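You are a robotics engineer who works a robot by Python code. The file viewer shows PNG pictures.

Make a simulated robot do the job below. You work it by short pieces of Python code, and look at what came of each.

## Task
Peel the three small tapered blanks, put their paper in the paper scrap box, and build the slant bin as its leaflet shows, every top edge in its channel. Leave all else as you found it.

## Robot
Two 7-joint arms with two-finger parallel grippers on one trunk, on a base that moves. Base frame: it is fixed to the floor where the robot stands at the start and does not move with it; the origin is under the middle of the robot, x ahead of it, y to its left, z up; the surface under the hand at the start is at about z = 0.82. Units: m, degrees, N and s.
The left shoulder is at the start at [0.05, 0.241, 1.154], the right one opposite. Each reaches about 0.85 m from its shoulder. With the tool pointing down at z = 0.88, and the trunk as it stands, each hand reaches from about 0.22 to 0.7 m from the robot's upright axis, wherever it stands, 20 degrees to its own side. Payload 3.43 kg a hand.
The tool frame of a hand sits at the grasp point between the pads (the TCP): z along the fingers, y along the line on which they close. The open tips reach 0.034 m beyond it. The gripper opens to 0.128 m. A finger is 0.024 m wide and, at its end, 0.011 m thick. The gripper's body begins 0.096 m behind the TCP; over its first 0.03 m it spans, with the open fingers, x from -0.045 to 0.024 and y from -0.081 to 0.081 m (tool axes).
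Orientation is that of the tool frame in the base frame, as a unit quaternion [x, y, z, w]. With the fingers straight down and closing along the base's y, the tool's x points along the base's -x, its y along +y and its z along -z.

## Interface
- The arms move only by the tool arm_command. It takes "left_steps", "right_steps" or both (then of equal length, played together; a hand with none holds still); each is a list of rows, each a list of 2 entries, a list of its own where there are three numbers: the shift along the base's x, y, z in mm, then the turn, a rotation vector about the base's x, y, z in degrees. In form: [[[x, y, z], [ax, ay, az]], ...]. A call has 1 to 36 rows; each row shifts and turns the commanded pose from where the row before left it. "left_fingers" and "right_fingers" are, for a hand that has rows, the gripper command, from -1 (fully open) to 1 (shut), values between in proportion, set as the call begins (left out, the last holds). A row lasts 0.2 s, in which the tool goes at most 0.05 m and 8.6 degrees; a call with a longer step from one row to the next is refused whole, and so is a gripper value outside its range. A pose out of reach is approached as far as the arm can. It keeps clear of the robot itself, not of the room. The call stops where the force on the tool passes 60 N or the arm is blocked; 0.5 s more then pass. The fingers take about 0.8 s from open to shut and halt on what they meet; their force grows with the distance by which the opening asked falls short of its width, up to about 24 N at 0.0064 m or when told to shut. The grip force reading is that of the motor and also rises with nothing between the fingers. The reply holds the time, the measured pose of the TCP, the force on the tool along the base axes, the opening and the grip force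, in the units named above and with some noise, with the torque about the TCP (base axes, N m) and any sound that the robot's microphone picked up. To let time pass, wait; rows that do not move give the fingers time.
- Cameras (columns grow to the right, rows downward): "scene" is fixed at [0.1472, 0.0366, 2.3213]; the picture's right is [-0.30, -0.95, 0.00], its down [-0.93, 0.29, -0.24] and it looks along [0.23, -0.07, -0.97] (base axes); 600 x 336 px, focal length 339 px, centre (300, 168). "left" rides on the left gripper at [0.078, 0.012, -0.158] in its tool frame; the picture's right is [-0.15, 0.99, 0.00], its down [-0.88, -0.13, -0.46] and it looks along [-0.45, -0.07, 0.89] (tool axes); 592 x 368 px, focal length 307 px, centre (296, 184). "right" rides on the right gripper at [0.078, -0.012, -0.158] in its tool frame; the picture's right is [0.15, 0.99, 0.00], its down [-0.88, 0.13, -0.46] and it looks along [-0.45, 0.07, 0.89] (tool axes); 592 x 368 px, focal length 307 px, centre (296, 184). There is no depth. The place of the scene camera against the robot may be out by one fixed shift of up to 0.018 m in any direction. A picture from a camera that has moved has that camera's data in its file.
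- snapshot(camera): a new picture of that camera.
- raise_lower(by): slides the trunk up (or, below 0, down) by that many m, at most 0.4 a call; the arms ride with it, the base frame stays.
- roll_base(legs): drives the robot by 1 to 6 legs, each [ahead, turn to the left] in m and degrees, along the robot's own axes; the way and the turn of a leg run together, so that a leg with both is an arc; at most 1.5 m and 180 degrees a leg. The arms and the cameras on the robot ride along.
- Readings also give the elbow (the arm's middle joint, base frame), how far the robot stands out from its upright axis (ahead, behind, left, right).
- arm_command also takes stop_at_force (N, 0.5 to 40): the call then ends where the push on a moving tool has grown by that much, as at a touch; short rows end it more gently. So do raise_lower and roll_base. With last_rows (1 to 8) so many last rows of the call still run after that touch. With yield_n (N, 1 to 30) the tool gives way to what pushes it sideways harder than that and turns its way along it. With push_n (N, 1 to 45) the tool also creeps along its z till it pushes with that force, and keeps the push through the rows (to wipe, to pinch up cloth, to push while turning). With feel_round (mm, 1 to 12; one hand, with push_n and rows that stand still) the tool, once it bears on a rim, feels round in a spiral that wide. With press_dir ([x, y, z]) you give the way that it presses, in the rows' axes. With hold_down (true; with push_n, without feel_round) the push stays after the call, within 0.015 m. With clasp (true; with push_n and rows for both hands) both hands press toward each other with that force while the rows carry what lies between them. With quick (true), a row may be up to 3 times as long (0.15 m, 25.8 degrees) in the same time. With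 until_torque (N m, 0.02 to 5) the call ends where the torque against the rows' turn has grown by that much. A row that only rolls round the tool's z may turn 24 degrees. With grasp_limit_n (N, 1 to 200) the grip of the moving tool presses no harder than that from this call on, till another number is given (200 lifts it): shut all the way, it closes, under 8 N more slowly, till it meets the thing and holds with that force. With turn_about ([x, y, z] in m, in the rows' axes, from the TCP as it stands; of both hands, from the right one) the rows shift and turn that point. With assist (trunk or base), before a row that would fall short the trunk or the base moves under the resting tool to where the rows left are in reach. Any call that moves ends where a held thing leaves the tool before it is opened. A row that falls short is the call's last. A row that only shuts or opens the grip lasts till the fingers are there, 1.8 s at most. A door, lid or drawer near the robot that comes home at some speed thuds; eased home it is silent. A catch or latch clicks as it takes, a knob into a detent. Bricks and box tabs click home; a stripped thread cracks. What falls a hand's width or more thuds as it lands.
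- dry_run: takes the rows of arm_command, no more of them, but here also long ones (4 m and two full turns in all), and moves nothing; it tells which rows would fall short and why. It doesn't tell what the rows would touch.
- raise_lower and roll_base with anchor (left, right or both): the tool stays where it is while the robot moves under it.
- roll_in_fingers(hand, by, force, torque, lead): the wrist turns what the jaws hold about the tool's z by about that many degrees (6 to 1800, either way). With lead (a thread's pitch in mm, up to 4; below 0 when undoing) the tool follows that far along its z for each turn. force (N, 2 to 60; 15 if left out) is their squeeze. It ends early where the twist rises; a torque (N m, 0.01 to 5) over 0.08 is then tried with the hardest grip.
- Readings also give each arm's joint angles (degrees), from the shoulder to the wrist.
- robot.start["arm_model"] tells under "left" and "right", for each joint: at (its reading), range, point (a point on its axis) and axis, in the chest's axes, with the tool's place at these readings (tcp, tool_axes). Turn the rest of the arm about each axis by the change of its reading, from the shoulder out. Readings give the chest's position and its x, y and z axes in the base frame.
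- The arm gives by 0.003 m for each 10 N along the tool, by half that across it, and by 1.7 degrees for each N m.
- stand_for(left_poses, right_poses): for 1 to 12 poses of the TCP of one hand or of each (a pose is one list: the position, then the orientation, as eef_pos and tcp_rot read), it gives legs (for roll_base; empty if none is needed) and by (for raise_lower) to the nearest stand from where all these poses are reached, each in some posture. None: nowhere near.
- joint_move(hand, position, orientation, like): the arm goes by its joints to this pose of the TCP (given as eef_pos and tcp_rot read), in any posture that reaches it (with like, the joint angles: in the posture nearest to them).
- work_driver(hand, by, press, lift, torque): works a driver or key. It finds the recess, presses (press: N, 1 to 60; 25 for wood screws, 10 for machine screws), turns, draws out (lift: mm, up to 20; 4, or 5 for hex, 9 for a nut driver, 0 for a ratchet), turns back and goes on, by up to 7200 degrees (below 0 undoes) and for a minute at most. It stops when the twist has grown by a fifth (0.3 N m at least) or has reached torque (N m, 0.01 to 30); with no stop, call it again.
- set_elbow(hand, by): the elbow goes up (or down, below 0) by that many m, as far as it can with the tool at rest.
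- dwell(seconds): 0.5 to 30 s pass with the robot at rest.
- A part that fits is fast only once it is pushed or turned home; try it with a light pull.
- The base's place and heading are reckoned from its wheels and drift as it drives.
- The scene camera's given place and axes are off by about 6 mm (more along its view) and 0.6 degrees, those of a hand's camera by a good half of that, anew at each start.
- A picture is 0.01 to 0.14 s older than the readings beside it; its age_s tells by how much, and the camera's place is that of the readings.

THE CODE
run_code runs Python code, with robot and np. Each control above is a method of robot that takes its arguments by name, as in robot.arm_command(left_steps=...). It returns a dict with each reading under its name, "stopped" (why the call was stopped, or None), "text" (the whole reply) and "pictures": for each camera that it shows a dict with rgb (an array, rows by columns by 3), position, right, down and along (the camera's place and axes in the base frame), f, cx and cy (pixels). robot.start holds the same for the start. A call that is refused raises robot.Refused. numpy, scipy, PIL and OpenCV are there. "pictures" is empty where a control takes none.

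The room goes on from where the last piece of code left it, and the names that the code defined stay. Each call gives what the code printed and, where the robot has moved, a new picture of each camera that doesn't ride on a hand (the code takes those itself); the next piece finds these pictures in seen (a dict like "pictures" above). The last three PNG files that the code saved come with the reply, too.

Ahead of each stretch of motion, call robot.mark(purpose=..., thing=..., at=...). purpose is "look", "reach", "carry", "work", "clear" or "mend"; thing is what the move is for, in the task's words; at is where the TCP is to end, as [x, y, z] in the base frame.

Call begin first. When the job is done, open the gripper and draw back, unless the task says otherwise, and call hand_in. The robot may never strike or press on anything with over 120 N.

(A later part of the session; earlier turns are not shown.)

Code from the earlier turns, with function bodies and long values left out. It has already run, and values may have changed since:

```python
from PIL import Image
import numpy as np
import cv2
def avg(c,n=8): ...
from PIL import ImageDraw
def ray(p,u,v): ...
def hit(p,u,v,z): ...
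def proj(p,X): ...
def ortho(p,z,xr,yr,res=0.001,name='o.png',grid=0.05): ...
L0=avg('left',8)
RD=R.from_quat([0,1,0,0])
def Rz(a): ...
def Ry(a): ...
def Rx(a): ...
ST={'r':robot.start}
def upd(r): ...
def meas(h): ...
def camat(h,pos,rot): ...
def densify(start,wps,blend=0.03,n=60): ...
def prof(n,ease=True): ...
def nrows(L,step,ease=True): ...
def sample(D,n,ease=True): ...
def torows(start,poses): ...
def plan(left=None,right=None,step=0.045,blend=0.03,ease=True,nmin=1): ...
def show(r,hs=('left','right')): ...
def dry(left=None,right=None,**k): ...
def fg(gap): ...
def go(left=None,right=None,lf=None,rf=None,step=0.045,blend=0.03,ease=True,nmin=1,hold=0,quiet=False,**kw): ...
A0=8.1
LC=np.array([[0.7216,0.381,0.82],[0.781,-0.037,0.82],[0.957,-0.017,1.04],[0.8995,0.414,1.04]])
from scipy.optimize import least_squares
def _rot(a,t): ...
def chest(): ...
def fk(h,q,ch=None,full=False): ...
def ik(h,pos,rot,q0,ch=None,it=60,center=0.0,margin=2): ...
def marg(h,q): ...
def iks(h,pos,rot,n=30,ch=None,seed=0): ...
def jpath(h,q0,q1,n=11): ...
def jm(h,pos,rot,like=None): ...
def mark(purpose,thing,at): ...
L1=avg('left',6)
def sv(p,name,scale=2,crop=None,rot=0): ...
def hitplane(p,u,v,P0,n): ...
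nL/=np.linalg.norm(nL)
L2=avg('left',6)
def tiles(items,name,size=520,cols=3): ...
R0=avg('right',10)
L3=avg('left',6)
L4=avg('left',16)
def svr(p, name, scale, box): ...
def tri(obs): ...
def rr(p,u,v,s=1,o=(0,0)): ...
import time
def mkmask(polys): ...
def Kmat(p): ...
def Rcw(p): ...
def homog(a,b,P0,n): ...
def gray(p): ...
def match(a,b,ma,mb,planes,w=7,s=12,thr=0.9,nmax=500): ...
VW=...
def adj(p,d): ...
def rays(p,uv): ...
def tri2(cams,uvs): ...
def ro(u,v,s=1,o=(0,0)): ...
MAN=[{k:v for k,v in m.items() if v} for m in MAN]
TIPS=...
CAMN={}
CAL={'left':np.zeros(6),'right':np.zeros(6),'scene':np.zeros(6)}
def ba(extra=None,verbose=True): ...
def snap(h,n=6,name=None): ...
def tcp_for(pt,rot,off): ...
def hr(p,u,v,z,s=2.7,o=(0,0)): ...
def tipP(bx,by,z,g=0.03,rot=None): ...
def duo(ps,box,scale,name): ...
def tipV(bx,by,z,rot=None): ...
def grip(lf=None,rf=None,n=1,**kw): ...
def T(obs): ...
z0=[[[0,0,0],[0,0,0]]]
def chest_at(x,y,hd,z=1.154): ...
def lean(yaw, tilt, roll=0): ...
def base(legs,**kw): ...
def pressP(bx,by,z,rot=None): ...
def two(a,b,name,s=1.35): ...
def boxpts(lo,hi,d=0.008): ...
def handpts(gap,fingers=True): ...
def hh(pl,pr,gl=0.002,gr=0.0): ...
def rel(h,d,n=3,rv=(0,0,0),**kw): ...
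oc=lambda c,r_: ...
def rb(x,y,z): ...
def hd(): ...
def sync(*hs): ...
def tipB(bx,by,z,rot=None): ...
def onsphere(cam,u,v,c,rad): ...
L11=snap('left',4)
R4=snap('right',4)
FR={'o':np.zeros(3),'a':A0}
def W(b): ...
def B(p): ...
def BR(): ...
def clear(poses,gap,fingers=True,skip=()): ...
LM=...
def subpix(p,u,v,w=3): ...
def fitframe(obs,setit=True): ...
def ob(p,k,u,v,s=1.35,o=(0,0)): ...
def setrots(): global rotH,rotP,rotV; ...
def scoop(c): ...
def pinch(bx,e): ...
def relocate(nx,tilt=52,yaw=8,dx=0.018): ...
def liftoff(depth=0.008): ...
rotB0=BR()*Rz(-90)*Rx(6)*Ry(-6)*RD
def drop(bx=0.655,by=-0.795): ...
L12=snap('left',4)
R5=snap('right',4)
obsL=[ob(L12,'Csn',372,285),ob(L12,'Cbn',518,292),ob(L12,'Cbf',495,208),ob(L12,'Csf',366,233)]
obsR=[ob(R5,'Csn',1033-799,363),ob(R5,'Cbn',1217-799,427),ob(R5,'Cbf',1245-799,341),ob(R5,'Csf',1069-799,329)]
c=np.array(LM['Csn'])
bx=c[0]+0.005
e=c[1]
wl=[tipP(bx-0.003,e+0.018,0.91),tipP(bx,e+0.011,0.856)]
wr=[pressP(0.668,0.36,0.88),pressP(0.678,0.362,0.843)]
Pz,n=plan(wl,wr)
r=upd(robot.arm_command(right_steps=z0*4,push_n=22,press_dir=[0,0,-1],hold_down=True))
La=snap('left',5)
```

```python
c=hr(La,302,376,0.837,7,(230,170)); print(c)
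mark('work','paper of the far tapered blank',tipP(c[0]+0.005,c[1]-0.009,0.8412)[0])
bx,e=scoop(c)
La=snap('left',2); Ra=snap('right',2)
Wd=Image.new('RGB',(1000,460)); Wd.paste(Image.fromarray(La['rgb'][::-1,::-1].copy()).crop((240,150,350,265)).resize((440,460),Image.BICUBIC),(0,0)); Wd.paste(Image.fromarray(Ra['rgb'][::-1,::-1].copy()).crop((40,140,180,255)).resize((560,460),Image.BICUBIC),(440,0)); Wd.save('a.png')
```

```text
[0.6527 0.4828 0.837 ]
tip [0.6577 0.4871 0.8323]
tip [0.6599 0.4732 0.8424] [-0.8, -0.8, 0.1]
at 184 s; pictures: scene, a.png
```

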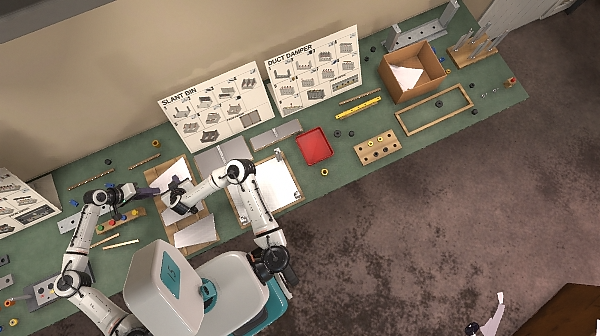

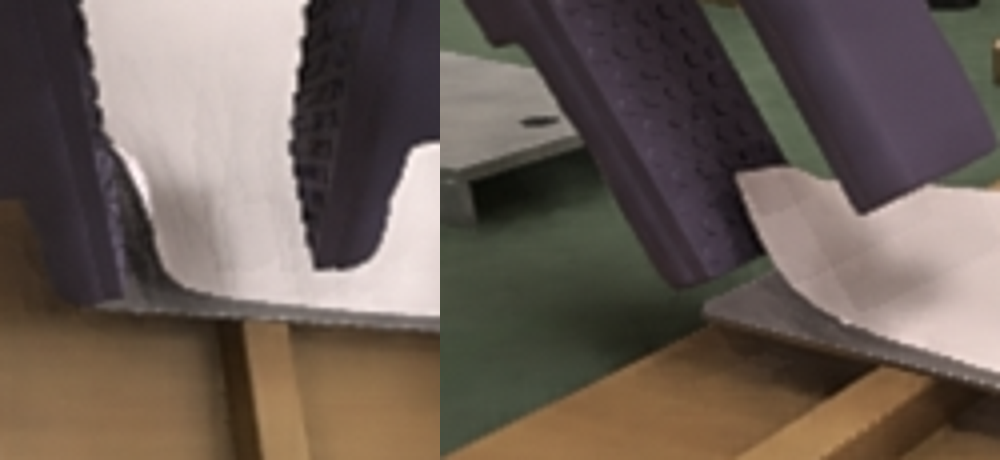

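```python
if pinch(bx,e):
    wl=[tipP(bx+0.005,e-0.035,0.866,0),tipP(bx+0.006,e-0.058,0.893,0),tipP(bx+0.006,e-0.078,0.918,0),tipP(bx+0.006,e-0.078,0.915,0)]
    mark('work','paper of the far tapered blank',wl[-1][0])
    go(wl[:3],step=0.012,blend=0.01); go(wl[3:],quiet=True)
    wl,wr=relocate(0.650,52,12)
La=snap('left',2); Ra=snap('right',2); two(La,Ra,'a.png')
```

```text
gap 0.0015 24.4 [1.4, -0.5, 1.1]
t 187.8 stopped: None
left [0.5971, 0.501, 0.9477] [-0.062, 0.964, -0.259, 0.019] F [0.5, -0.1, 0.8] T [0.02, -0.03, -0.01] gap 0.0015 gf 23.8 q [92.5, 22.4, -96.1, 63.8, 120.0, -69.7, 30.1]
left joints allow a turn about the tool's z of: [200.0, -160.0]
[0.019, 0.022, 0.034, 0.048, 0.044, 0.039, 0.034, 0.022, 0.014, 0.015] {}
10 every row is in reach
at 189 s; pictures: scene, a.png
```

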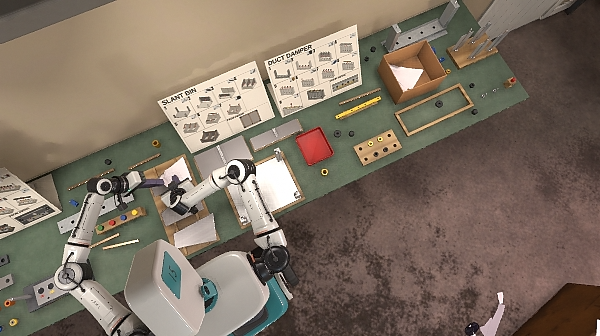

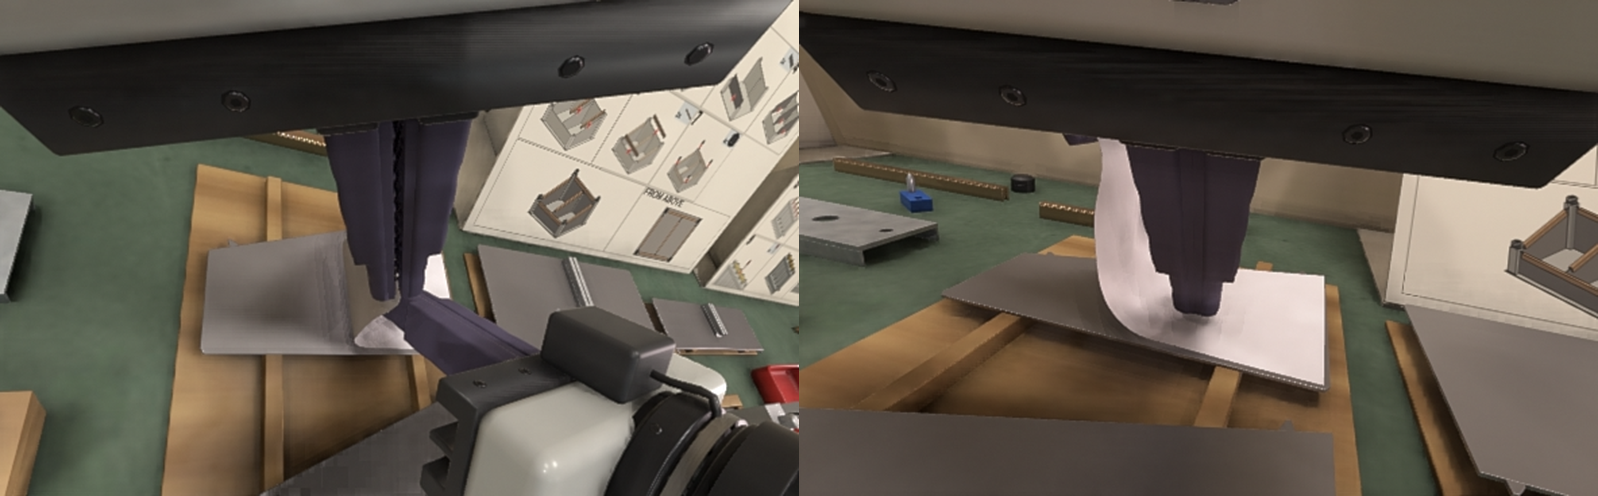

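```python
wr=[(p+W([0,0.004,0])-W([0,0,0]) if i>=2 else p,r_) for i,(p,r_) in enumerate(wr)]
mark('work','far tapered blank (hold the bare part down)',wr[-1][0])
go(None,wr,step=0.022,blend=0.008); sync('right')
p,r=meas('right'); print(B(p+r.apply([0.012,0,0.034])))
fin=[tipP(0.668,0.36,0.945,0),tipP(0.675,0.32,0.975,0),tipP(0.682,0.30,1.01,0),tipP(0.675,0.305,1.06,0)]
dry(fin)
La=snap('left',2); Ra=snap('right',2); two(La,Ra,'a.png',1.0)
```

```text
t 191.0 stopped: None
right [0.5804, 0.4971, 0.865] [-0.154, 0.886, 0.074, 0.432] F [-0.6, -0.7, 0.9] T [0.03, 0.01, 0.0] gap 0.0 gf 18.6 q [92.6, 2.8, -120.2, 96.0, -147.7, 69.2, -67.5]
right joints allow a turn about the tool's z of: [260.0, -100.0]
[0.6661 0.4259 0.8346]
6 every row is in reach
at 191 s; pictures: scene, a.png
```

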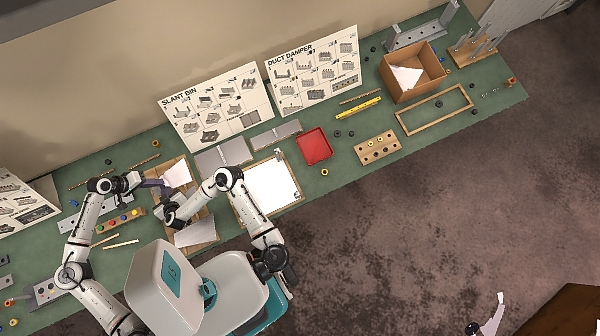

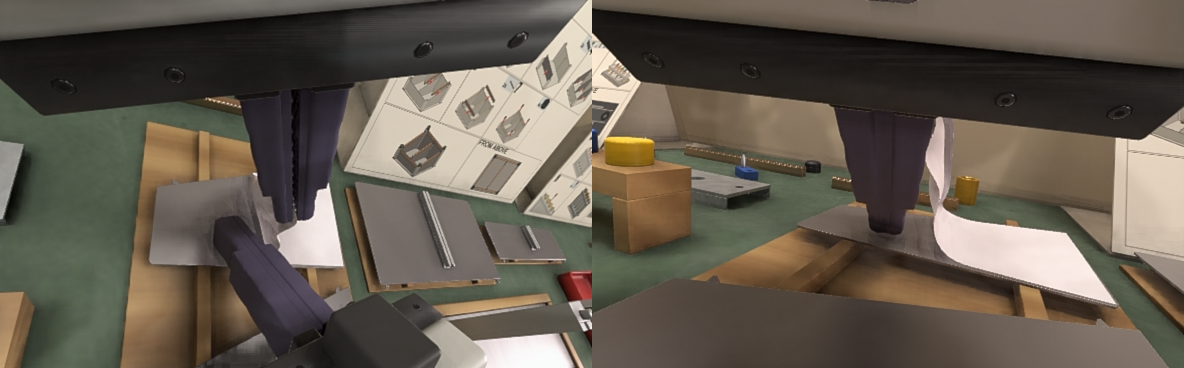

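```python
r=upd(robot.arm_command(right_steps=z0*3,push_n=30,press_dir=[0,0,-1],hold_down=True)); show(r,['right'])
mark('work','paper of the far tapered blank',fin[-1][0])
go(fin,step=0.016,blend=0.015)
L13=snap('left',2); Ra=snap('right',2); two(L13,Ra,'a.png')
wl,wr=liftoff(0.012)
```

```text
t 191.8 stopped: None
right [0.5826, 0.4979, 0.8642] [-0.15, 0.878, 0.077, 0.447] F [-0.2, 0.1, 24.9] T [0.16, -0.55, -0.02] gap 0.0 gf 18.8 q [91.5, 2.3, -120.8, 95.3, -150.6, 69.7, -66.0]
right joints allow a turn about the tool's z of: [260.0, -90.0]
t 195.8 stopped: None
left [0.62, 0.4008, 1.0898] [-0.061, 0.964, -0.259, 0.019] F [-0.3, 0.3, -0.5] T [-0.01, 0.01, 0.0] gap 0.0015 gf 24.3 q [103.3, 3.3, -88.7, 44.2, 121.9, -82.6, 36.9]
left joints allow a turn about the tool's z of: [210.0, -140.0]
[0.122, 0.129, 0.139, 0.139, 0.142, 0.145, 0.161, 0.191, 0.197, 0.209, 0.218] {'bench': 0.018}
11 every row is in reach
at 196 s; pictures: scene, a.png
```

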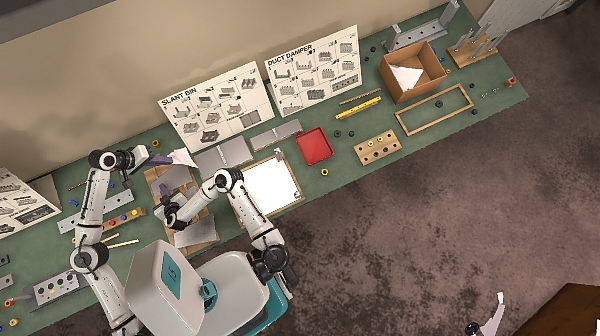

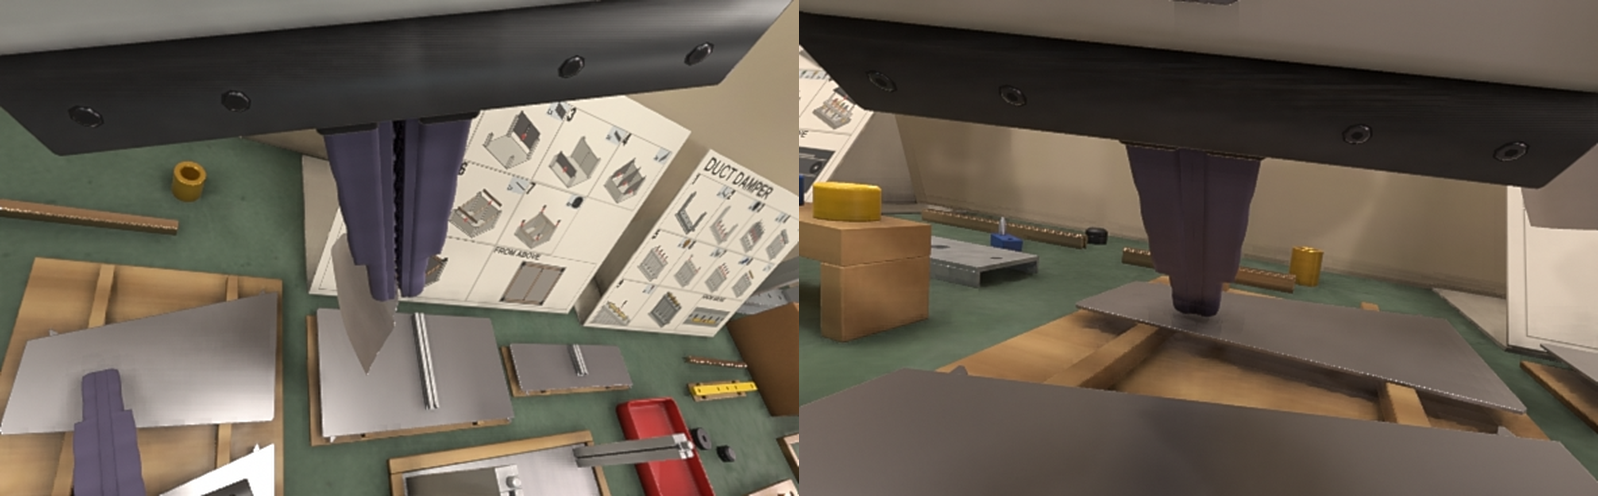

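```python
mark('carry','paper of the far blank',W([0.655,-0.795,0.92]))
go(wl,wr,blend=0.015,quiet=True); sync()
base([[0,-98],[0.63,0]])
rotB=BR()*Rz(-90)*Rx(14)*Ry(-8)*RD; rotB0=BR()*Rz(-90)*Rx(6)*Ry(-6)*RD
go([tipB(0.64,-0.785,1.15)],quiet=True); sync()
L8=snap('left',1); sv(L8,'a.png',1.6,None,180)
print([((np.array([592,368])-proj(L8,W(b)))*1.6).round(0).tolist() for b in ((0.571,-0.92,0.94),(0.58,-0.697,0.94))])
```

```text
base [0.1231, -0.296, -84.1] stands out [0.528, 0.28, 0.517, 0.431] chest [0.1207, -0.2922, 1.158]
t 207.0 stopped: None
left [0.4403, -0.7644, 1.1999] [0.667, 0.708, -0.084, 0.215] F [-0.2, 0.2, 0.8] T [0.0, -0.04, 0.05] gap 0.0015 gf 24.2 q [134.8, 45.6, -102.6, 97.0, 97.9, -96.5, 45.1]
right [0.0937, -0.6628, 1.0342] [0.591, 0.757, -0.173, 0.219] F [0.2, 0.7, -0.5] T [-0.01, -0.02, -0.04] gap 0.0 gf 18.9 q [118.8, 28.5, -96.1, 137.0, -99.0, 83.0, -77.8]
[[581.0, 293.0], [660.0, 575.0]]
at 209 s; pictures: scene, a.png
```

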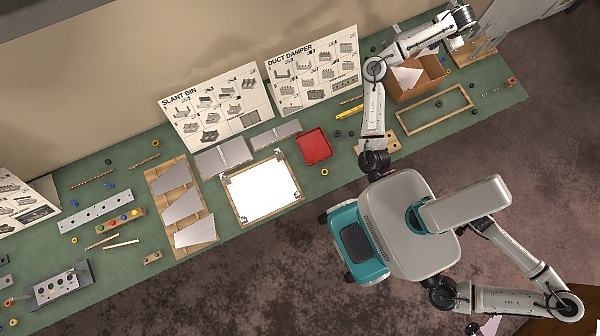

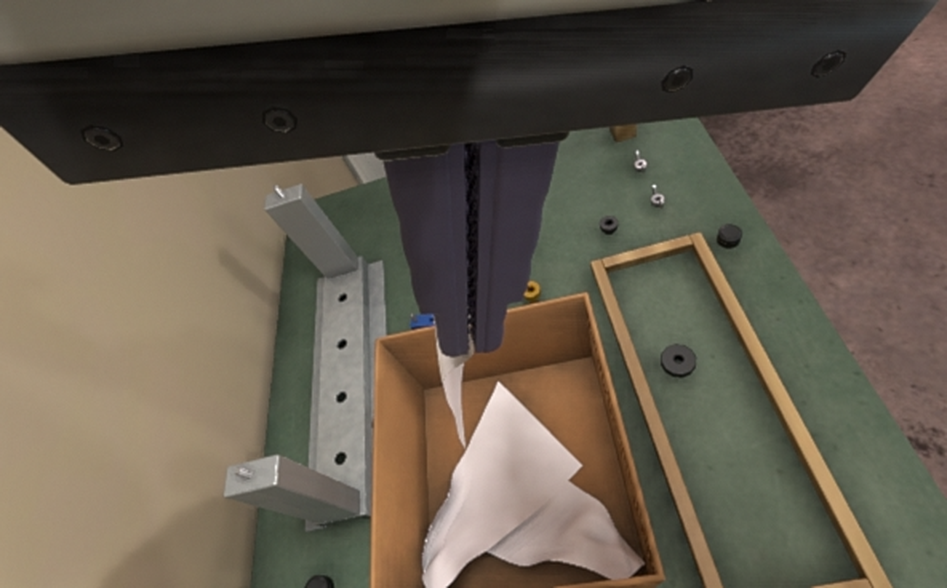

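```python
drop(0.65,-0.805)
```

```text
t 212.5 stopped: None
left [0.737, -0.7169, 0.924] [0.662, 0.746, 0.004, 0.074] F [0.6, 0.9, -0.9] T [0.02, -0.01, 0.02] gap 0.0394 gf 0.1 q [111.3, 71.1, -119.4, 74.3, 92.8, -77.3, 2.9]
left joints allow a turn about the tool's z of: [170.0, -170.0]
at 214 s; pictures: scene, a.png
```

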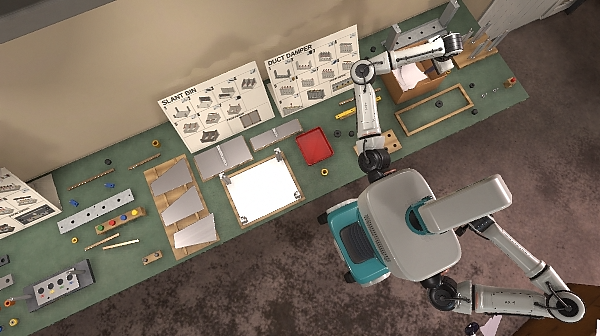

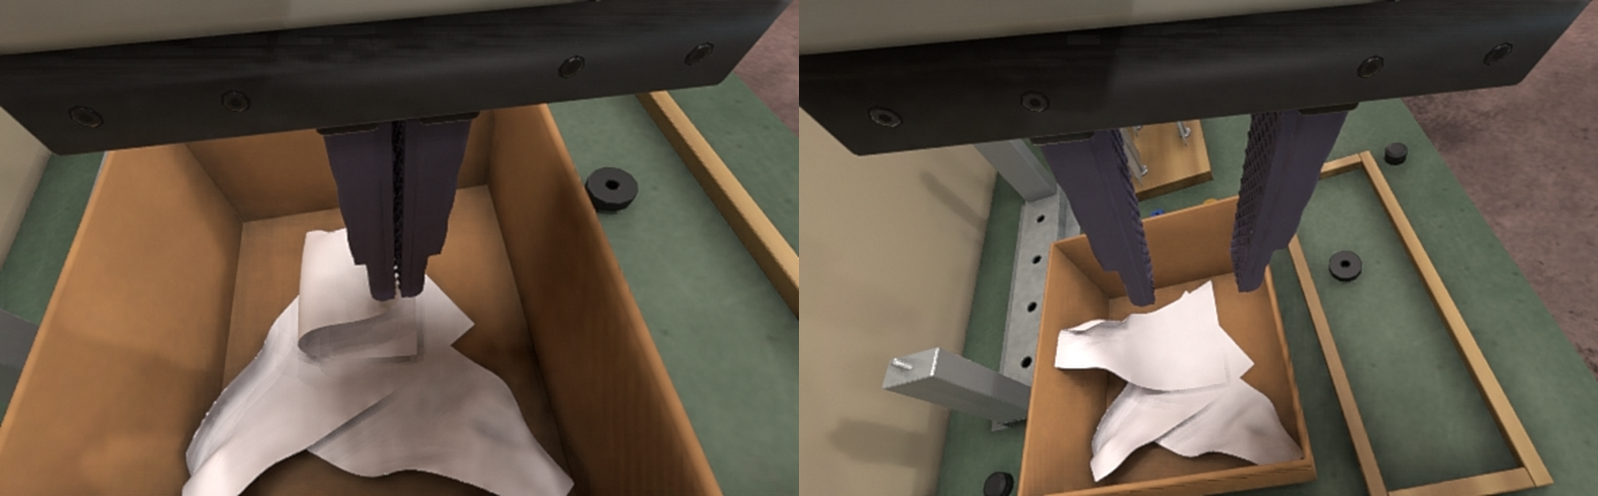

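```python
sync(); X,Y,H=ST['r']['robot x, y, heading']; print(B([X,Y,0]),H-FR['a'])
wl=[(rb(0.47,0.42,1.11),Rz(hd())*Rx(-3)*Ry(-8)*RD),(rb(0.46,0.19,1.05),lean(hd()-5,8))]
wr=[(rb(0.375,-0.09,1.045),lean(hd()-6,0))]
Pz,n=plan(wl,wr); print(min(hh(a,b,0.03) for a,b in zip(Pz['left'],Pz['right']))); dry(wl,wr)
mark('reach','back wall of the slant bin',W([0.55,0.32,1.05]))
go(wl,wr,lf=fg(0.035),quiet=True); sync()
base([[-0.445,0],[0,92]])
L14=snap('left',6,'L14'); R6=snap('right',6,'R6'); sv(L14,'a.png',2.2,None,180); sv(R6,'b.png',2.7,None,180)
```

```text
[ 0.0916 -0.3064  0.    ] -91.48686863035475
0.125
10 every row is in reach
base [0.0778, 0.1464, 7.9] stands out [0.496, 0.28, 0.508, 0.435] chest [0.0772, 0.1499, 1.1538]
t 223.2 stopped: None
left [0.51, 0.4019, 1.0487] [-0.022, 0.997, 0.0, 0.071] F [0.2, -0.2, 0.0] T [-0.01, -0.01, 0.0] gap 0.0343 gf 0.0 q [119.4, 43.8, -103.9, 104.6, 105.5, -86.6, 53.5]
right [0.4637, 0.113, 1.0455] [-0.015, 1.0, -0.001, -0.001] F [-0.5, -0.4, -0.2] T [-0.02, 0.0, 0.01] gap 0.0 gf 18.9 q [113.2, 30.0, -92.5, 109.4, -67.9, 92.0, -94.6]
at 223 s; pictures: scene, a.png, b.png
```

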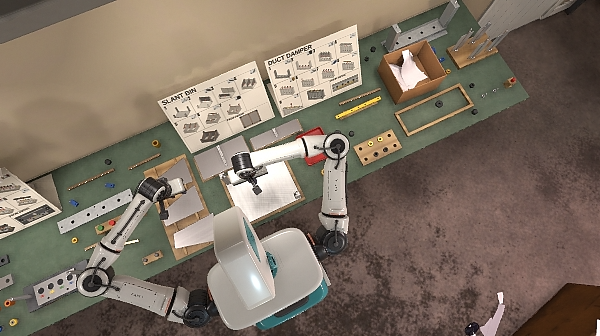

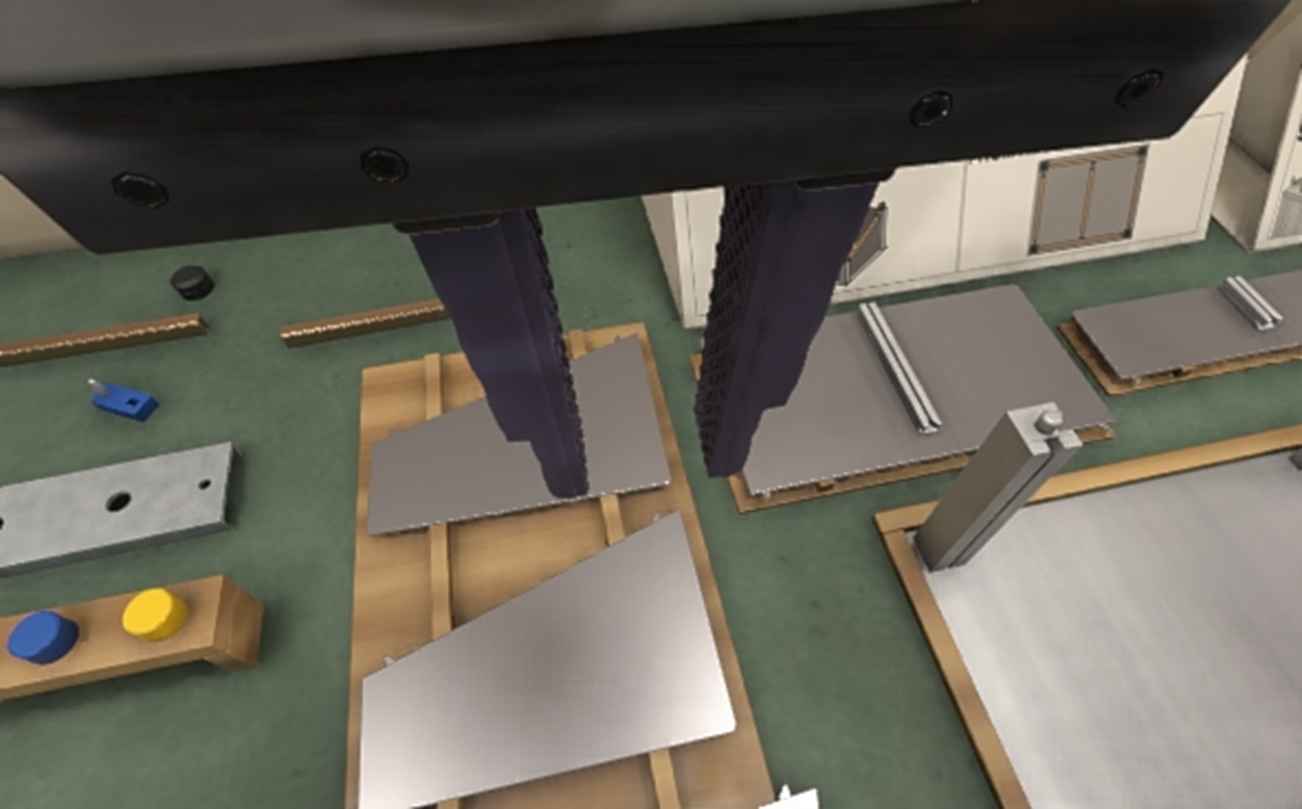

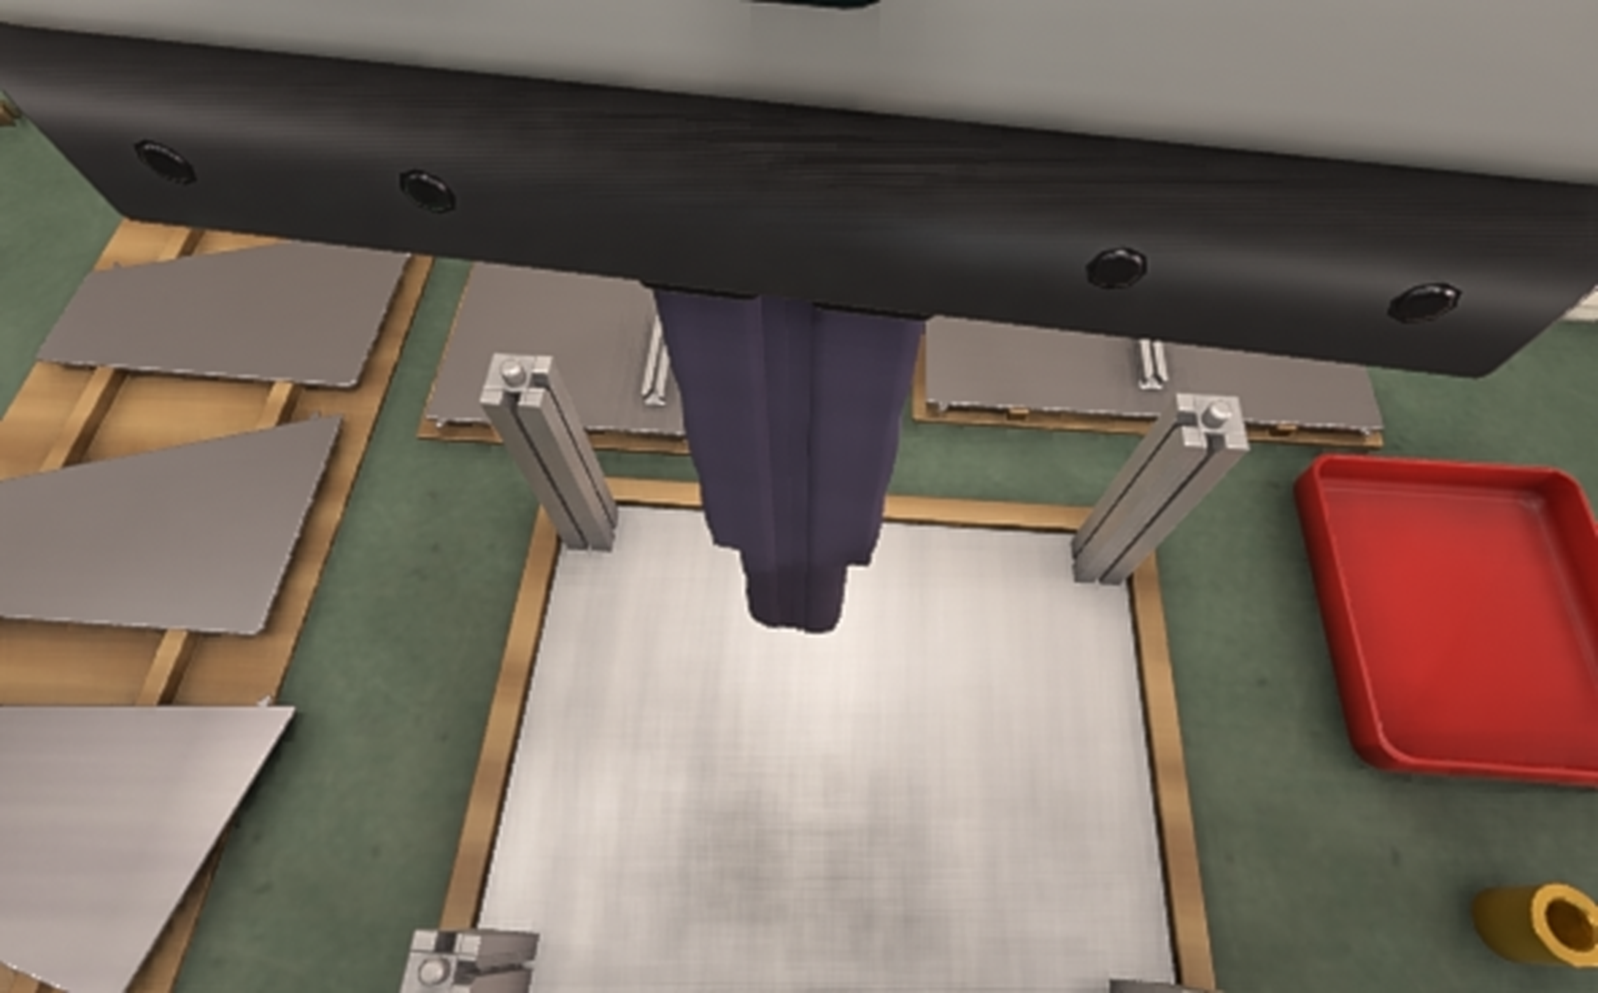

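```python
def rt(items,name,size=400,cols=4,marks=None):
    # items: (pic, u, v, half) in the turned picture; marks: per item list of turned-picture points or polylines
    Wd=Image.new('RGB',(size*min(cols,len(items)),size*((len(items)+cols-1)//cols)))
    for i,(p,u,v,h) in enumerate(items):
        x0,y0=int(u-h),int(v-h); s=size/(2*h)
        im=Image.fromarray(p['rgb'][::-1,::-1].copy()).crop((x0,y0,x0+2*h,y0+2*h)).resize((size,size),Image.BICUBIC)
        d=ImageDraw.Draw(im)
        if marks and marks[i] is not None:
            for pl in marks[i]:
                q=(np.atleast_2d(pl)-[x0,y0])*s
                if len(q)==1: d.ellipse([q[0,0]-2,q[0,1]-2,q[0,0]+2,q[0,1]+2],fill=(255,0,0))
                else: d.line([tuple(a) for a in q],fill=(255,0,0))
        d.text((2,2),'%d: o=(%d,%d) s=%.2f'%(i,x0,y0,s),fill=(255,255,0))
        Wd.paste(im,((i%cols)*size,(i//cols)*size))
    Wd.save(name)
def pr_(p,X): return np.array([592,368])-proj(p,X)
L3c=adj(L3,CAL['left']); R0c=adj(R0,CAL['right'])
rt([(R6,192,143,20),(R6,448,157,20),(R6,174,352,25),(L14,474,195,20),(L3c,391,321,25),(R0c,91,253,20),(R0c,317,256,20),(R6,217,194,20),(R6,410,208,20),(L14,429,250,20),(R6,243,140,20),(L14,420,187,20)],'t.png')
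```

```text
at 223 s; pictures: t.png
```

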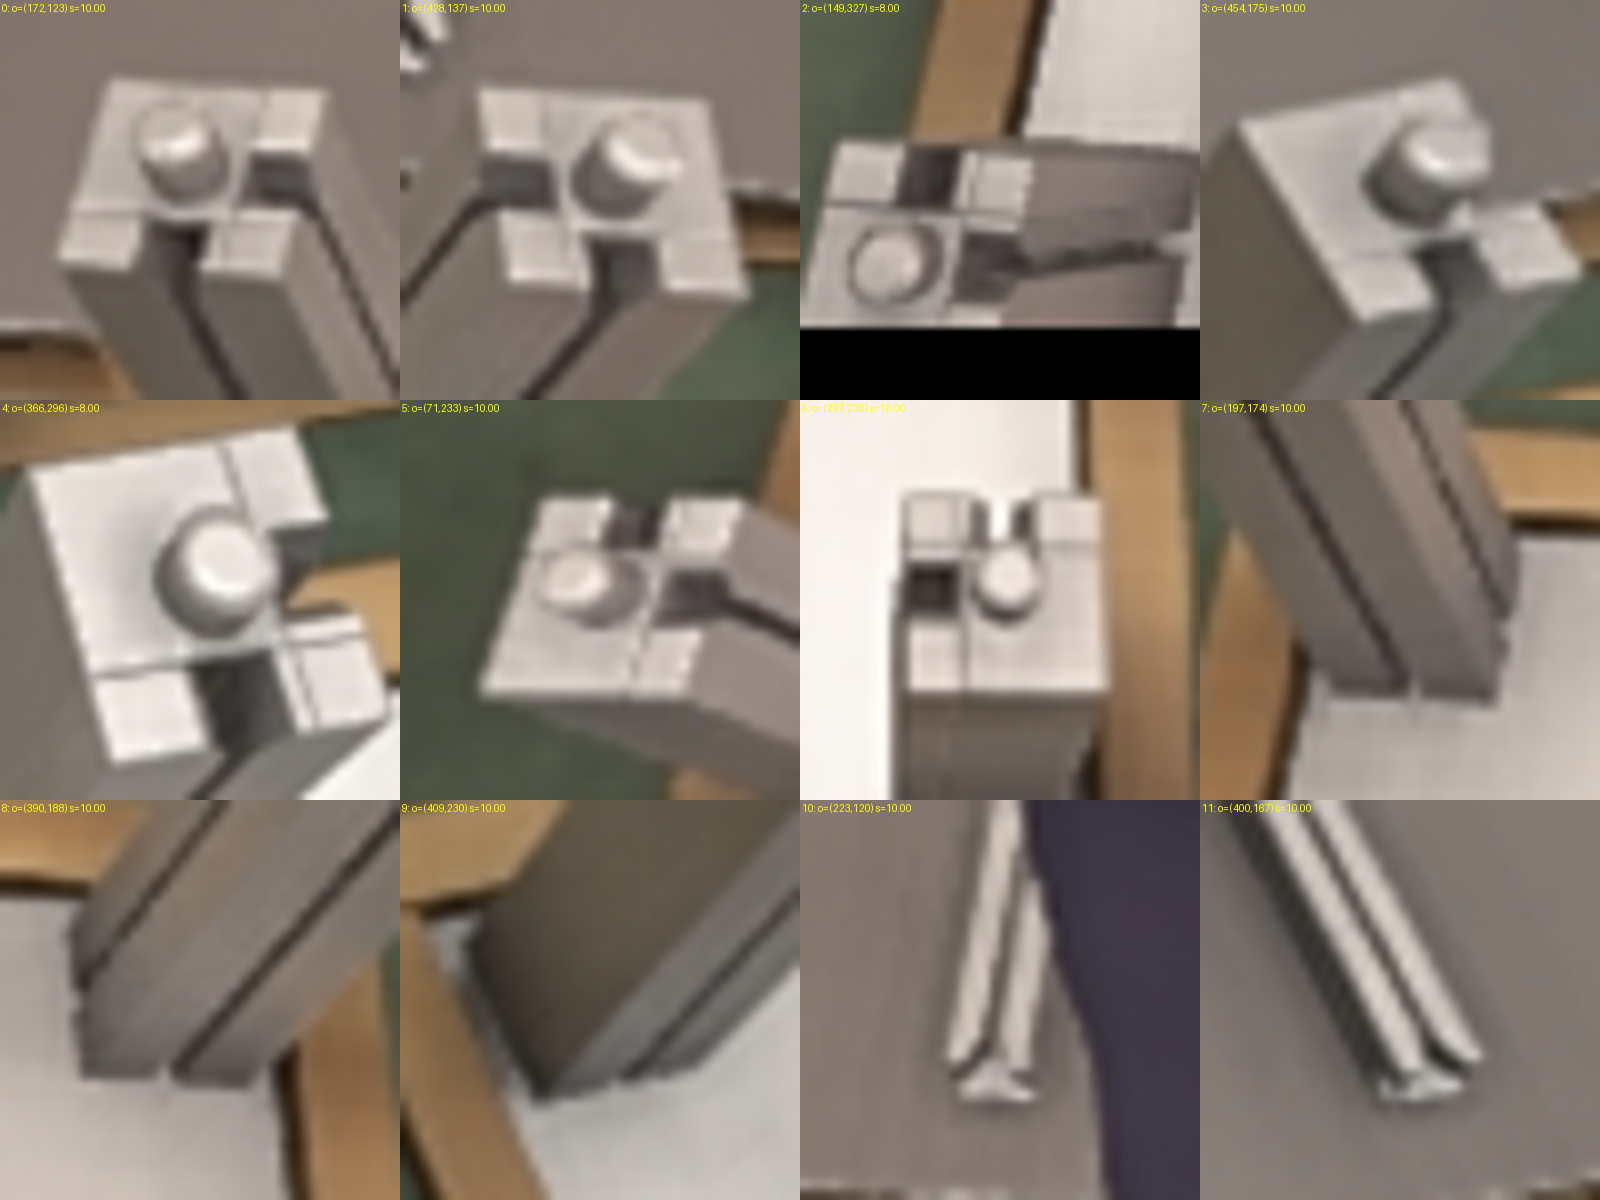

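```python
CAL0={k:v.copy() for k,v in CAL.items()}
def raw(p,h,cal=None): return adj(p,-(cal or CAL0)[h])
V2={'L0':('left',L0,0),'L1':('left',L1,0),'L2':('left',L2,0),'L3':('left',L3,0),'L4':('left',L4,0),'L5':('left',VW['L5'][1],0),'R0':('right',R0,0),
    'L11':('left',raw(L11,'left'),1),'R4':('right',raw(R4,'right'),1),'L12':('left',raw(L12,'left'),2),'R5':('right',raw(R5,'right'),2),'L13':('left',raw(L13,'left'),2),
    'L14':('left',VW['L14'][1],3),'R6':('right',VW['R6'][1],3)}
STD={0:np.array([0,0,A0]),1:np.array([-0.0026,-0.0022,8.075]),2:np.array([-0.0071,-0.0044,7.387]),3:np.array([-0.0071,-0.0044,7.387])}
def tob(p,s):
    Rm=Rz(-s[2]).as_matrix(); q=dict(p); q['position']=Rm@(p['position']-[s[0],s[1],0])
    for k in ('right','down','along'): q[k]=Rm@p[k]
    return q
def fmask(p,h):
    # gripper mask: body plus a wide band for the fingers where they are dark purple
    m=MASKB[h].copy(); im=cv2.GaussianBlur(p['rgb'],(0,0),1).astype(int)
    f=((im[...,2]>im[...,1]+4)&(im.max(2)<125)&(im[...,2]>im[...,0]-6)).astype(np.uint8)
    f=cv2.dilate(cv2.morphologyEx(f,cv2.MORPH_OPEN,np.ones((5,5),np.uint8)),np.ones((7,7),np.uint8)); m[f>0]=0; return m
MASKB={'left':mkmask([[(0,305),(592,235),(592,368),(0,368)]]),'right':mkmask([[(0,215),(592,290),(592,368),(0,368)]])}
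def tp_(o,s,u,v): return (592-(o[0]+u/s),368-(o[1]+v/s))
# bin features: (view, post, corner(sx,sy) or 'pin', level, pixel)
BF=[]
def addpost(view,post,o,s,level,**k):
    for nm,uv in k.items():
        cr={'fl':(1,1),'fr':(1,-1),'nr':(-1,-1),'nl':(-1,1),'pin':(0,0)}[nm]
        BF.append((view,post,cr,'pin' if nm=='pin' else level,np.array(tp_(o,s,*uv))))
addpost('R6','BL',(172,123),10,'top',fl=(111,78),fr=(329,92),nr=(279,276),nl=(57,261),pin=(177,137))
addpost('R6','BR',(428,137),10,'top',fl=(78,88),fr=(307,100),nr=(350,298),nl=(111,281),pin=(243,147))
addpost('R6','FL',(149,327),8,'top',fl=(38,141),fr=(234,147),pin=(83,268))
addpost('L14','BL',(454,175),10,'top',fl=(39,122),fr=(254,78),nr=(383,275),nl=(167,322),pin=(250,152))
addpost('L3','BL',(366,296),8,'top',fl=(29,69),fr=(294,26),nr=(393,314),nl=(113,365),pin=(225,160))
addpost('R0','FL',(71,233),10,'top',fl=(143,98),fr=(343,98),nr=(288,294),nl=(79,294),pin=(175,183))
addpost('R0','FR',(297,236),10,'top',fl=(102,93),fr=(303,94),nr=(310,290),nl=(108,290),pin=(206,181))
addpost('R6','BL',(197,174),10,'bot',nl=(130,294),nr=(297,305))
addpost('R6','BR',(390,188),10,'bot',nl=(82,277),nr=(251,288))
addpost('L14','BL',(409,230),10,'bot',nl=(138,304),nr=(297,273),fl=(66,140))
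addpost('R0','BR',(592-240-208/4.5-10,368-60-693/4.5-10),1,'bot',nl=(10,10))
BIN=np.array([0.476,0.04,0.3,0.096,0.124,0.0105,0.95,0.89,0.826,0.007])  # cx cy yaw hx hy hs zB zF z0 pin
def binpt(b,post,cr=(0,0),level='top'):
    sx=1 if post[0]=='B' else -1; sy=1 if post[1]=='L' else -1
    z=b[8] if level=='bot' else (b[6] if sx>0 else b[7])+(b[9] if level=='pin' else 0)
    c,s=np.cos(np.radians(b[2])),np.sin(np.radians(b[2])); x,y=sx*b[3]+cr[0]*b[5],sy*b[4]+cr[1]*b[5]
    return np.array([b[0]+c*x-s*y,b[1]+s*x+c*y,z])
LCb=Rz(-A0).apply(LC[0]); nLb=Rz(-A0).apply(nL)
PLB=[([0,0,0.821],[0,0,1]),([0,0,0.836],[0,0,1]),(LCb+[0,-0.013,0.01],nLb)]
M2={}
def addmatches(pairs):
    for a,b in pairs:
        pa,pb=[tob(adj(V2[v][1],CAL[V2[v][0]]),STD[V2[v][2]]) for v in (a,b)]
        m=match(pa,pb,fmask(pa,V2[a][0]),fmask(pb,V2[b][0]),PLB,thr=0.88)
        if len(m)>5: M2[(a,b)]=np.array(m)[:45]; print(a,b,len(m),end='; ')
addmatches([('L0','L3'),('L0','L4'),('L0','R0'),('L1','L2'),('L1','L3'),('L3','L4'),('L5','L3'),('L11','R4'),('L12','R5'),('L13','R5'),('L12','L13'),('L14','R6'),('L3','R4'),('L3','R5'),('L3','L11'),('L3','L12'),('L3','L13'),('L3','L14'),('L1','R4'),('L1','R5'),('L14','R5'),('L14','L12'),('L14','L13'),('L14','R4'),('R6','L3'),('R6','R0'),('R6','L13'),('R4','R5'),('L14','L11')])
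def ba2(fix=False):
    global BIN
    vs=list(V2); ss=sorted(s for s in STD if s>0); n0=15+10+3*len(ss)
    def unpack(x):
        cal={'left':x[:6],'right':x[6:12]}; b=BIN0+x[15:25]*[1,1,57.3,1,1,1,1,1,1,1]
        st={0:STD[0]}; st.update({s:STD0[s]+x[25+3*i:28+3*i]*[1,1,57.3] for i,s in enumerate(ss)})
        cams={v:tob(adj(adj(V2[v][1],x[n0+6*i:n0+6+6*i]),cal[V2[v][0]]),st[V2[v][2]]) for i,v in enumerate(vs)}
        return cal,x[12:15],b,st,cams
    BIN0=BIN.copy(); STD0={k:v.copy() for k,v in STD.items()}
    sc=np.concatenate([[.003]*3,[.006]*3]*2+[[.002,.001,.0007],[.02]*10,[.02]*(3*len(ss))]+[[.0006]*3,[.002]*3]*len(vs))
    def res(x,split=False):
        cal,tp,b,st,cams=unpack(x); o=[]
        for (a,c),m in M2.items():
            X=tri2([cams[a],cams[c]],[m[:,:2],m[:,2:]])
            e=np.concatenate([(proj(cams[a],X)-m[:,:2]).ravel(),(proj(cams[c],X)-m[:,2:]).ravel()])/0.3
            o.append(e/np.sqrt(1+(e/1.5)**2))
        for m in MAN:
            X=tri2([cams[k] for k in m],[np.array([m[k]]) for k in m])
            e=np.concatenate([(proj(cams[k],X)[0]-m[k]) for k in m])/0.5
            o.append(e/(1+(e/2)**2)**0.25)
        e=np.concatenate([proj(cams[v],binpt(b,po,cr,lv))-uv for v,po,cr,lv,uv in BF])/0.35; o.append(e/(1+(e/2)**2)**0.25)
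        for h in TIPS:
            w,g,z=0.012+tp[0],0.064+tp[1],0.034+tp[2]
            o.append((proj(adj(CAMN[h],cal[h]),[[w,-g,z],[-w,-g,z],[w,g,z],[-w,g,z]])-TIPS[h]).ravel()/0.5)
        o.append(x/sc)
        return o if split else np.concatenate(o)
    x0=np.zeros(len(sc)); x0[:6]=CAL['left']; x0[6:12]=CAL['right']
    s=least_squares(res,x0,x_scale=0.001,max_nfev=25)
    cal,tp,b,st,cams=unpack(s.x); sd=np.sqrt(np.diag(np.linalg.inv(s.jac.T@s.jac)))
    for i,h in enumerate(cal): print(h,(cal[h][:3]*1000).round(1),np.degrees(cal[h][3:]).round(2),'sd',(sd[6*i:6*i+3]*1000).round(1),np.degrees(sd[6*i+3:6*i+6]).round(2))
    print('tips',tp*1000,'cost',round(s.cost),'bin',b,'sd',(sd[15:25]*1000).round(1)); print(st); print([round(float(np.sqrt(np.mean(e**2))),1) for e in res(s.x,True)])
    CAL.update(cal); STD.update(st); BIN=b; return cams
t0=time.time(); CB=ba2(); print(time.time()-t0)
```

```text
L0 L3 12; L0 L4 9; L0 R0 9; L1 L2 55; L1 L3 69; L3 L4 10; L11 R4 43; L12 R5 56; L13 R5 25; L12 L13 58; L14 R6 23; L3 R4 61; L3 R5 70; L3 L11 42; L3 L12 33; L3 L13 32; L3 L14 34; L1 R4 84; L1 R5 85; L14 R5 36; L14 L12 32; L14 L13 31; L14 R4 30; R6 L3 9; R6 R0 18; R6 L13 7; R4 R5 151; L14 L11 28; left [-1.6 -1.5  0.3] [ 0.17 -0.25 -0.02] sd [0.3 0.4 0.7] [0.09 0.08 0.07]
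right [0.8 3.5 2. ] [-0.41 -0.11 -0.12] sd [0.4 0.5 0.8] [0.1  0.08 0.07]
tips [-0.6819  1.1253 -0.5738] cost 482 bin [ 0.475   0.0369 -0.3195  0.0948  0.1247  0.011   0.9544  0.895   0.825   0.007 ] sd [0.6 0.5 1.3 0.2 0.2 0.  0.7 0.9 0.9 0.3]
{0: array([0. , 0. , 8.1]), 1: array([-0.005 ,  0.0002,  7.8293]), 2: array([-0.0123,  0.0018,  6.7947]), 3: array([-0.0026,  0.0066,  6.4544])}
[0.8, 0.9, 0.5, 0.4, 0.5, 0.6, 0.5, 0.3, 0.5, 0.6, 0.5, 0.3, 0.4, 0.4, 0.3, 0.7, 0.6, 0.3, 0.3, 0.7, 0.4, 0.4, 0.6, 1.1, 0.6, 0.9, 0.2, 0.6, 0.2, 0.6, 0.5, 0.4, 0.6, 0.4, 0.5, 0.4, 0.3, 0.8, 0.0, 0.7, 0.9, 0.7, 0.6]
29.609808683395386
at 223 s; pictures: none, as the robot has not moved
```

```python
FR['o']=np.array([STD[3][0],STD[3][1],0]); FR['a']=STD[3][2]; setrots()
def TB(*obs):
    X,e=tri([(CB[v],*ro(u,w,s)) for v,u,w,s in obs]); return X.round(4),np.abs(e).max()
print('BW nl',TB(('L3',692,840,2.7),('L14',749,493,2.2),('R6',426,417,2.7)))
print('BW nr',TB(('L3',1296,749,2.7),('L14',1113,421,2.2)))
print('BW fr',TB(('L3',1165,509,2.7),('L14',1016,285,2.2),('L13',493,318,1.35)))
print('BW fl',TB(('L3',677,575,2.7),('L13',318,308,1.35),('R5',1285-799,364,1.35)))
print('FW nl',TB(('L3',1315,675,2.7),('L14',1122,379,2.2),('R6',927,403,2.7)))
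print('FW nr',TB(('R6',1382,429,2.7),('L13',632,385,1.35)))
print('FW fl',TB(('L3',1250,557,2.7),('L14',1073,312,2.2),('L13',511,344,1.35)))
rt([(CB['L3'],366,276,14),(CB['L3'],344,200,14),(CB['L14'],422,191,14),(CB['L14'],395,141,14),(CB['L3'],577,218,14),(CB['L3'],556,196,14),(CB['R6'],427,137,14),(CB['L14'],570,137,20)],'t.png',392)
```

```text
BW nl (array([0.6268, 0.2585, 0.8326]), np.float64(0.9))
BW nr (array([0.6271, 0.0139, 0.8271]), np.float64(0.4))
BW fr (array([0.7444, 0.0204, 0.8388]), np.float64(1.2))
BW fl (array([0.7478, 0.2574, 0.8348]), np.float64(0.7))
FW nl (array([ 0.6525, -0.0051,  0.8344]), np.float64(0.5))
FW nr (array([ 0.6506, -0.2415,  0.8357]), np.float64(0.1))
FW fl (array([ 0.7127, -0.007 ,  0.8351]), np.float64(0.4))
at 223 s; pictures: t.png
```

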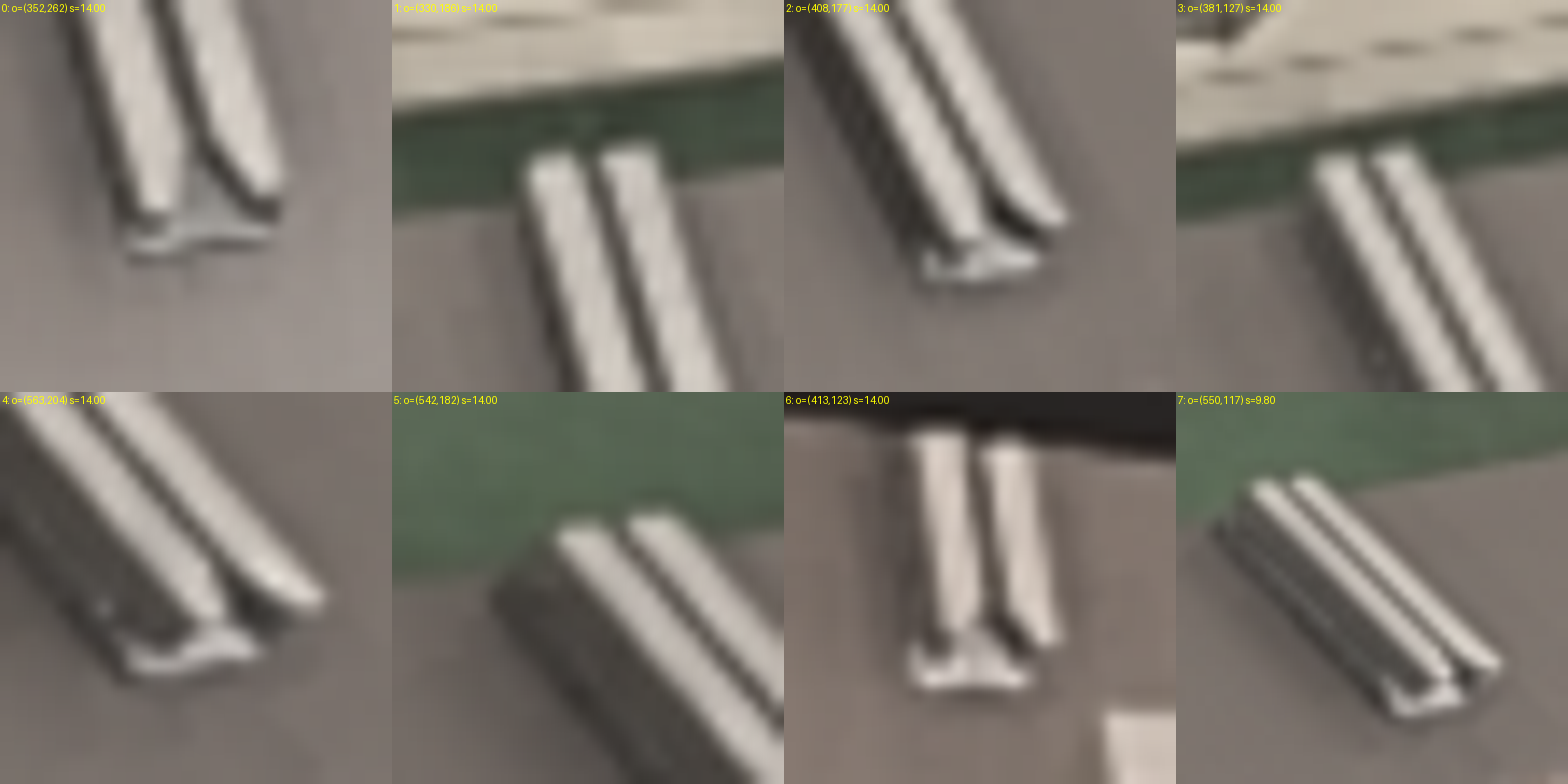

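```python
def TT(*obs):
    X,e=tri([(CB[v],*tp_(o,s,u,w)) for v,o,s,u,w in obs]); return X.round(4),np.abs(e).max()
print(TT(('L3',(352,262),14,210,200),('L14',(408,177),14,226,228),('R6',(223,120),10,190,262)))
print(TT(('L3',(330,186),14,200,152),('L14',(381,127),14,187,153)))
print(TT(('L3',(563,204),14,265,217),('R6',(413,123),14,219,251),('L14',(550,117),9.8,293,280)))
print(TT(('L3',(542,182),14,222,132),('L14',(550,117),9.8,107,89)))
for v,o,s,u,w in (('L3',(330,186),14,200,152),('L14',(381,127),14,187,153),('L3',(542,182),14,222,132),('L14',(550,117),9.8,107,89)): print(hit(CB[v],*tp_(o,s,u,w),0.8455))
print('walls at z',[hit(CB[v],*ro(u,w,s),0.835)[:2].round(4).tolist() for v,u,w,s in (('L3',692,840,2.7),('L3',1296,749,2.7),('L3',1165,509,2.7),('L3',677,575,2.7),('R6',927,403,2.7),('R6',1382,429,2.7))])
X,Y,H=ST['r']['robot x, y, heading']; print('base',B([X,Y,0]),H-FR['a'],'chest',B(ST['r']['chest position']))
```

```text
(array([0.6407, 0.1386, 0.8445]), np.float64(0.3))
(array([0.7449, 0.1375, 0.8448]), np.float64(0.1))
(array([ 0.6672, -0.124 ,  0.8456]), np.float64(0.4))
(array([ 0.7089, -0.1248,  0.8457]), np.float64(0.1))
[0.7443 0.1377 0.8455]
[0.7444 0.1379 0.8455]
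[ 0.709  -0.1251  0.8455]
[ 0.7092 -0.125   0.8455]
walls at z [[0.626, 0.2572], [0.6242, 0.0186], [0.7462, 0.0191], [0.7464, 0.2566], [0.6517, -0.0047], [0.6513, -0.2422]]
base [0.0956 0.1299 0.    ] 1.4455594338932087 chest [0.0954 0.1335 1.1538]
at 223 s; pictures: none, as the robot has not moved
```

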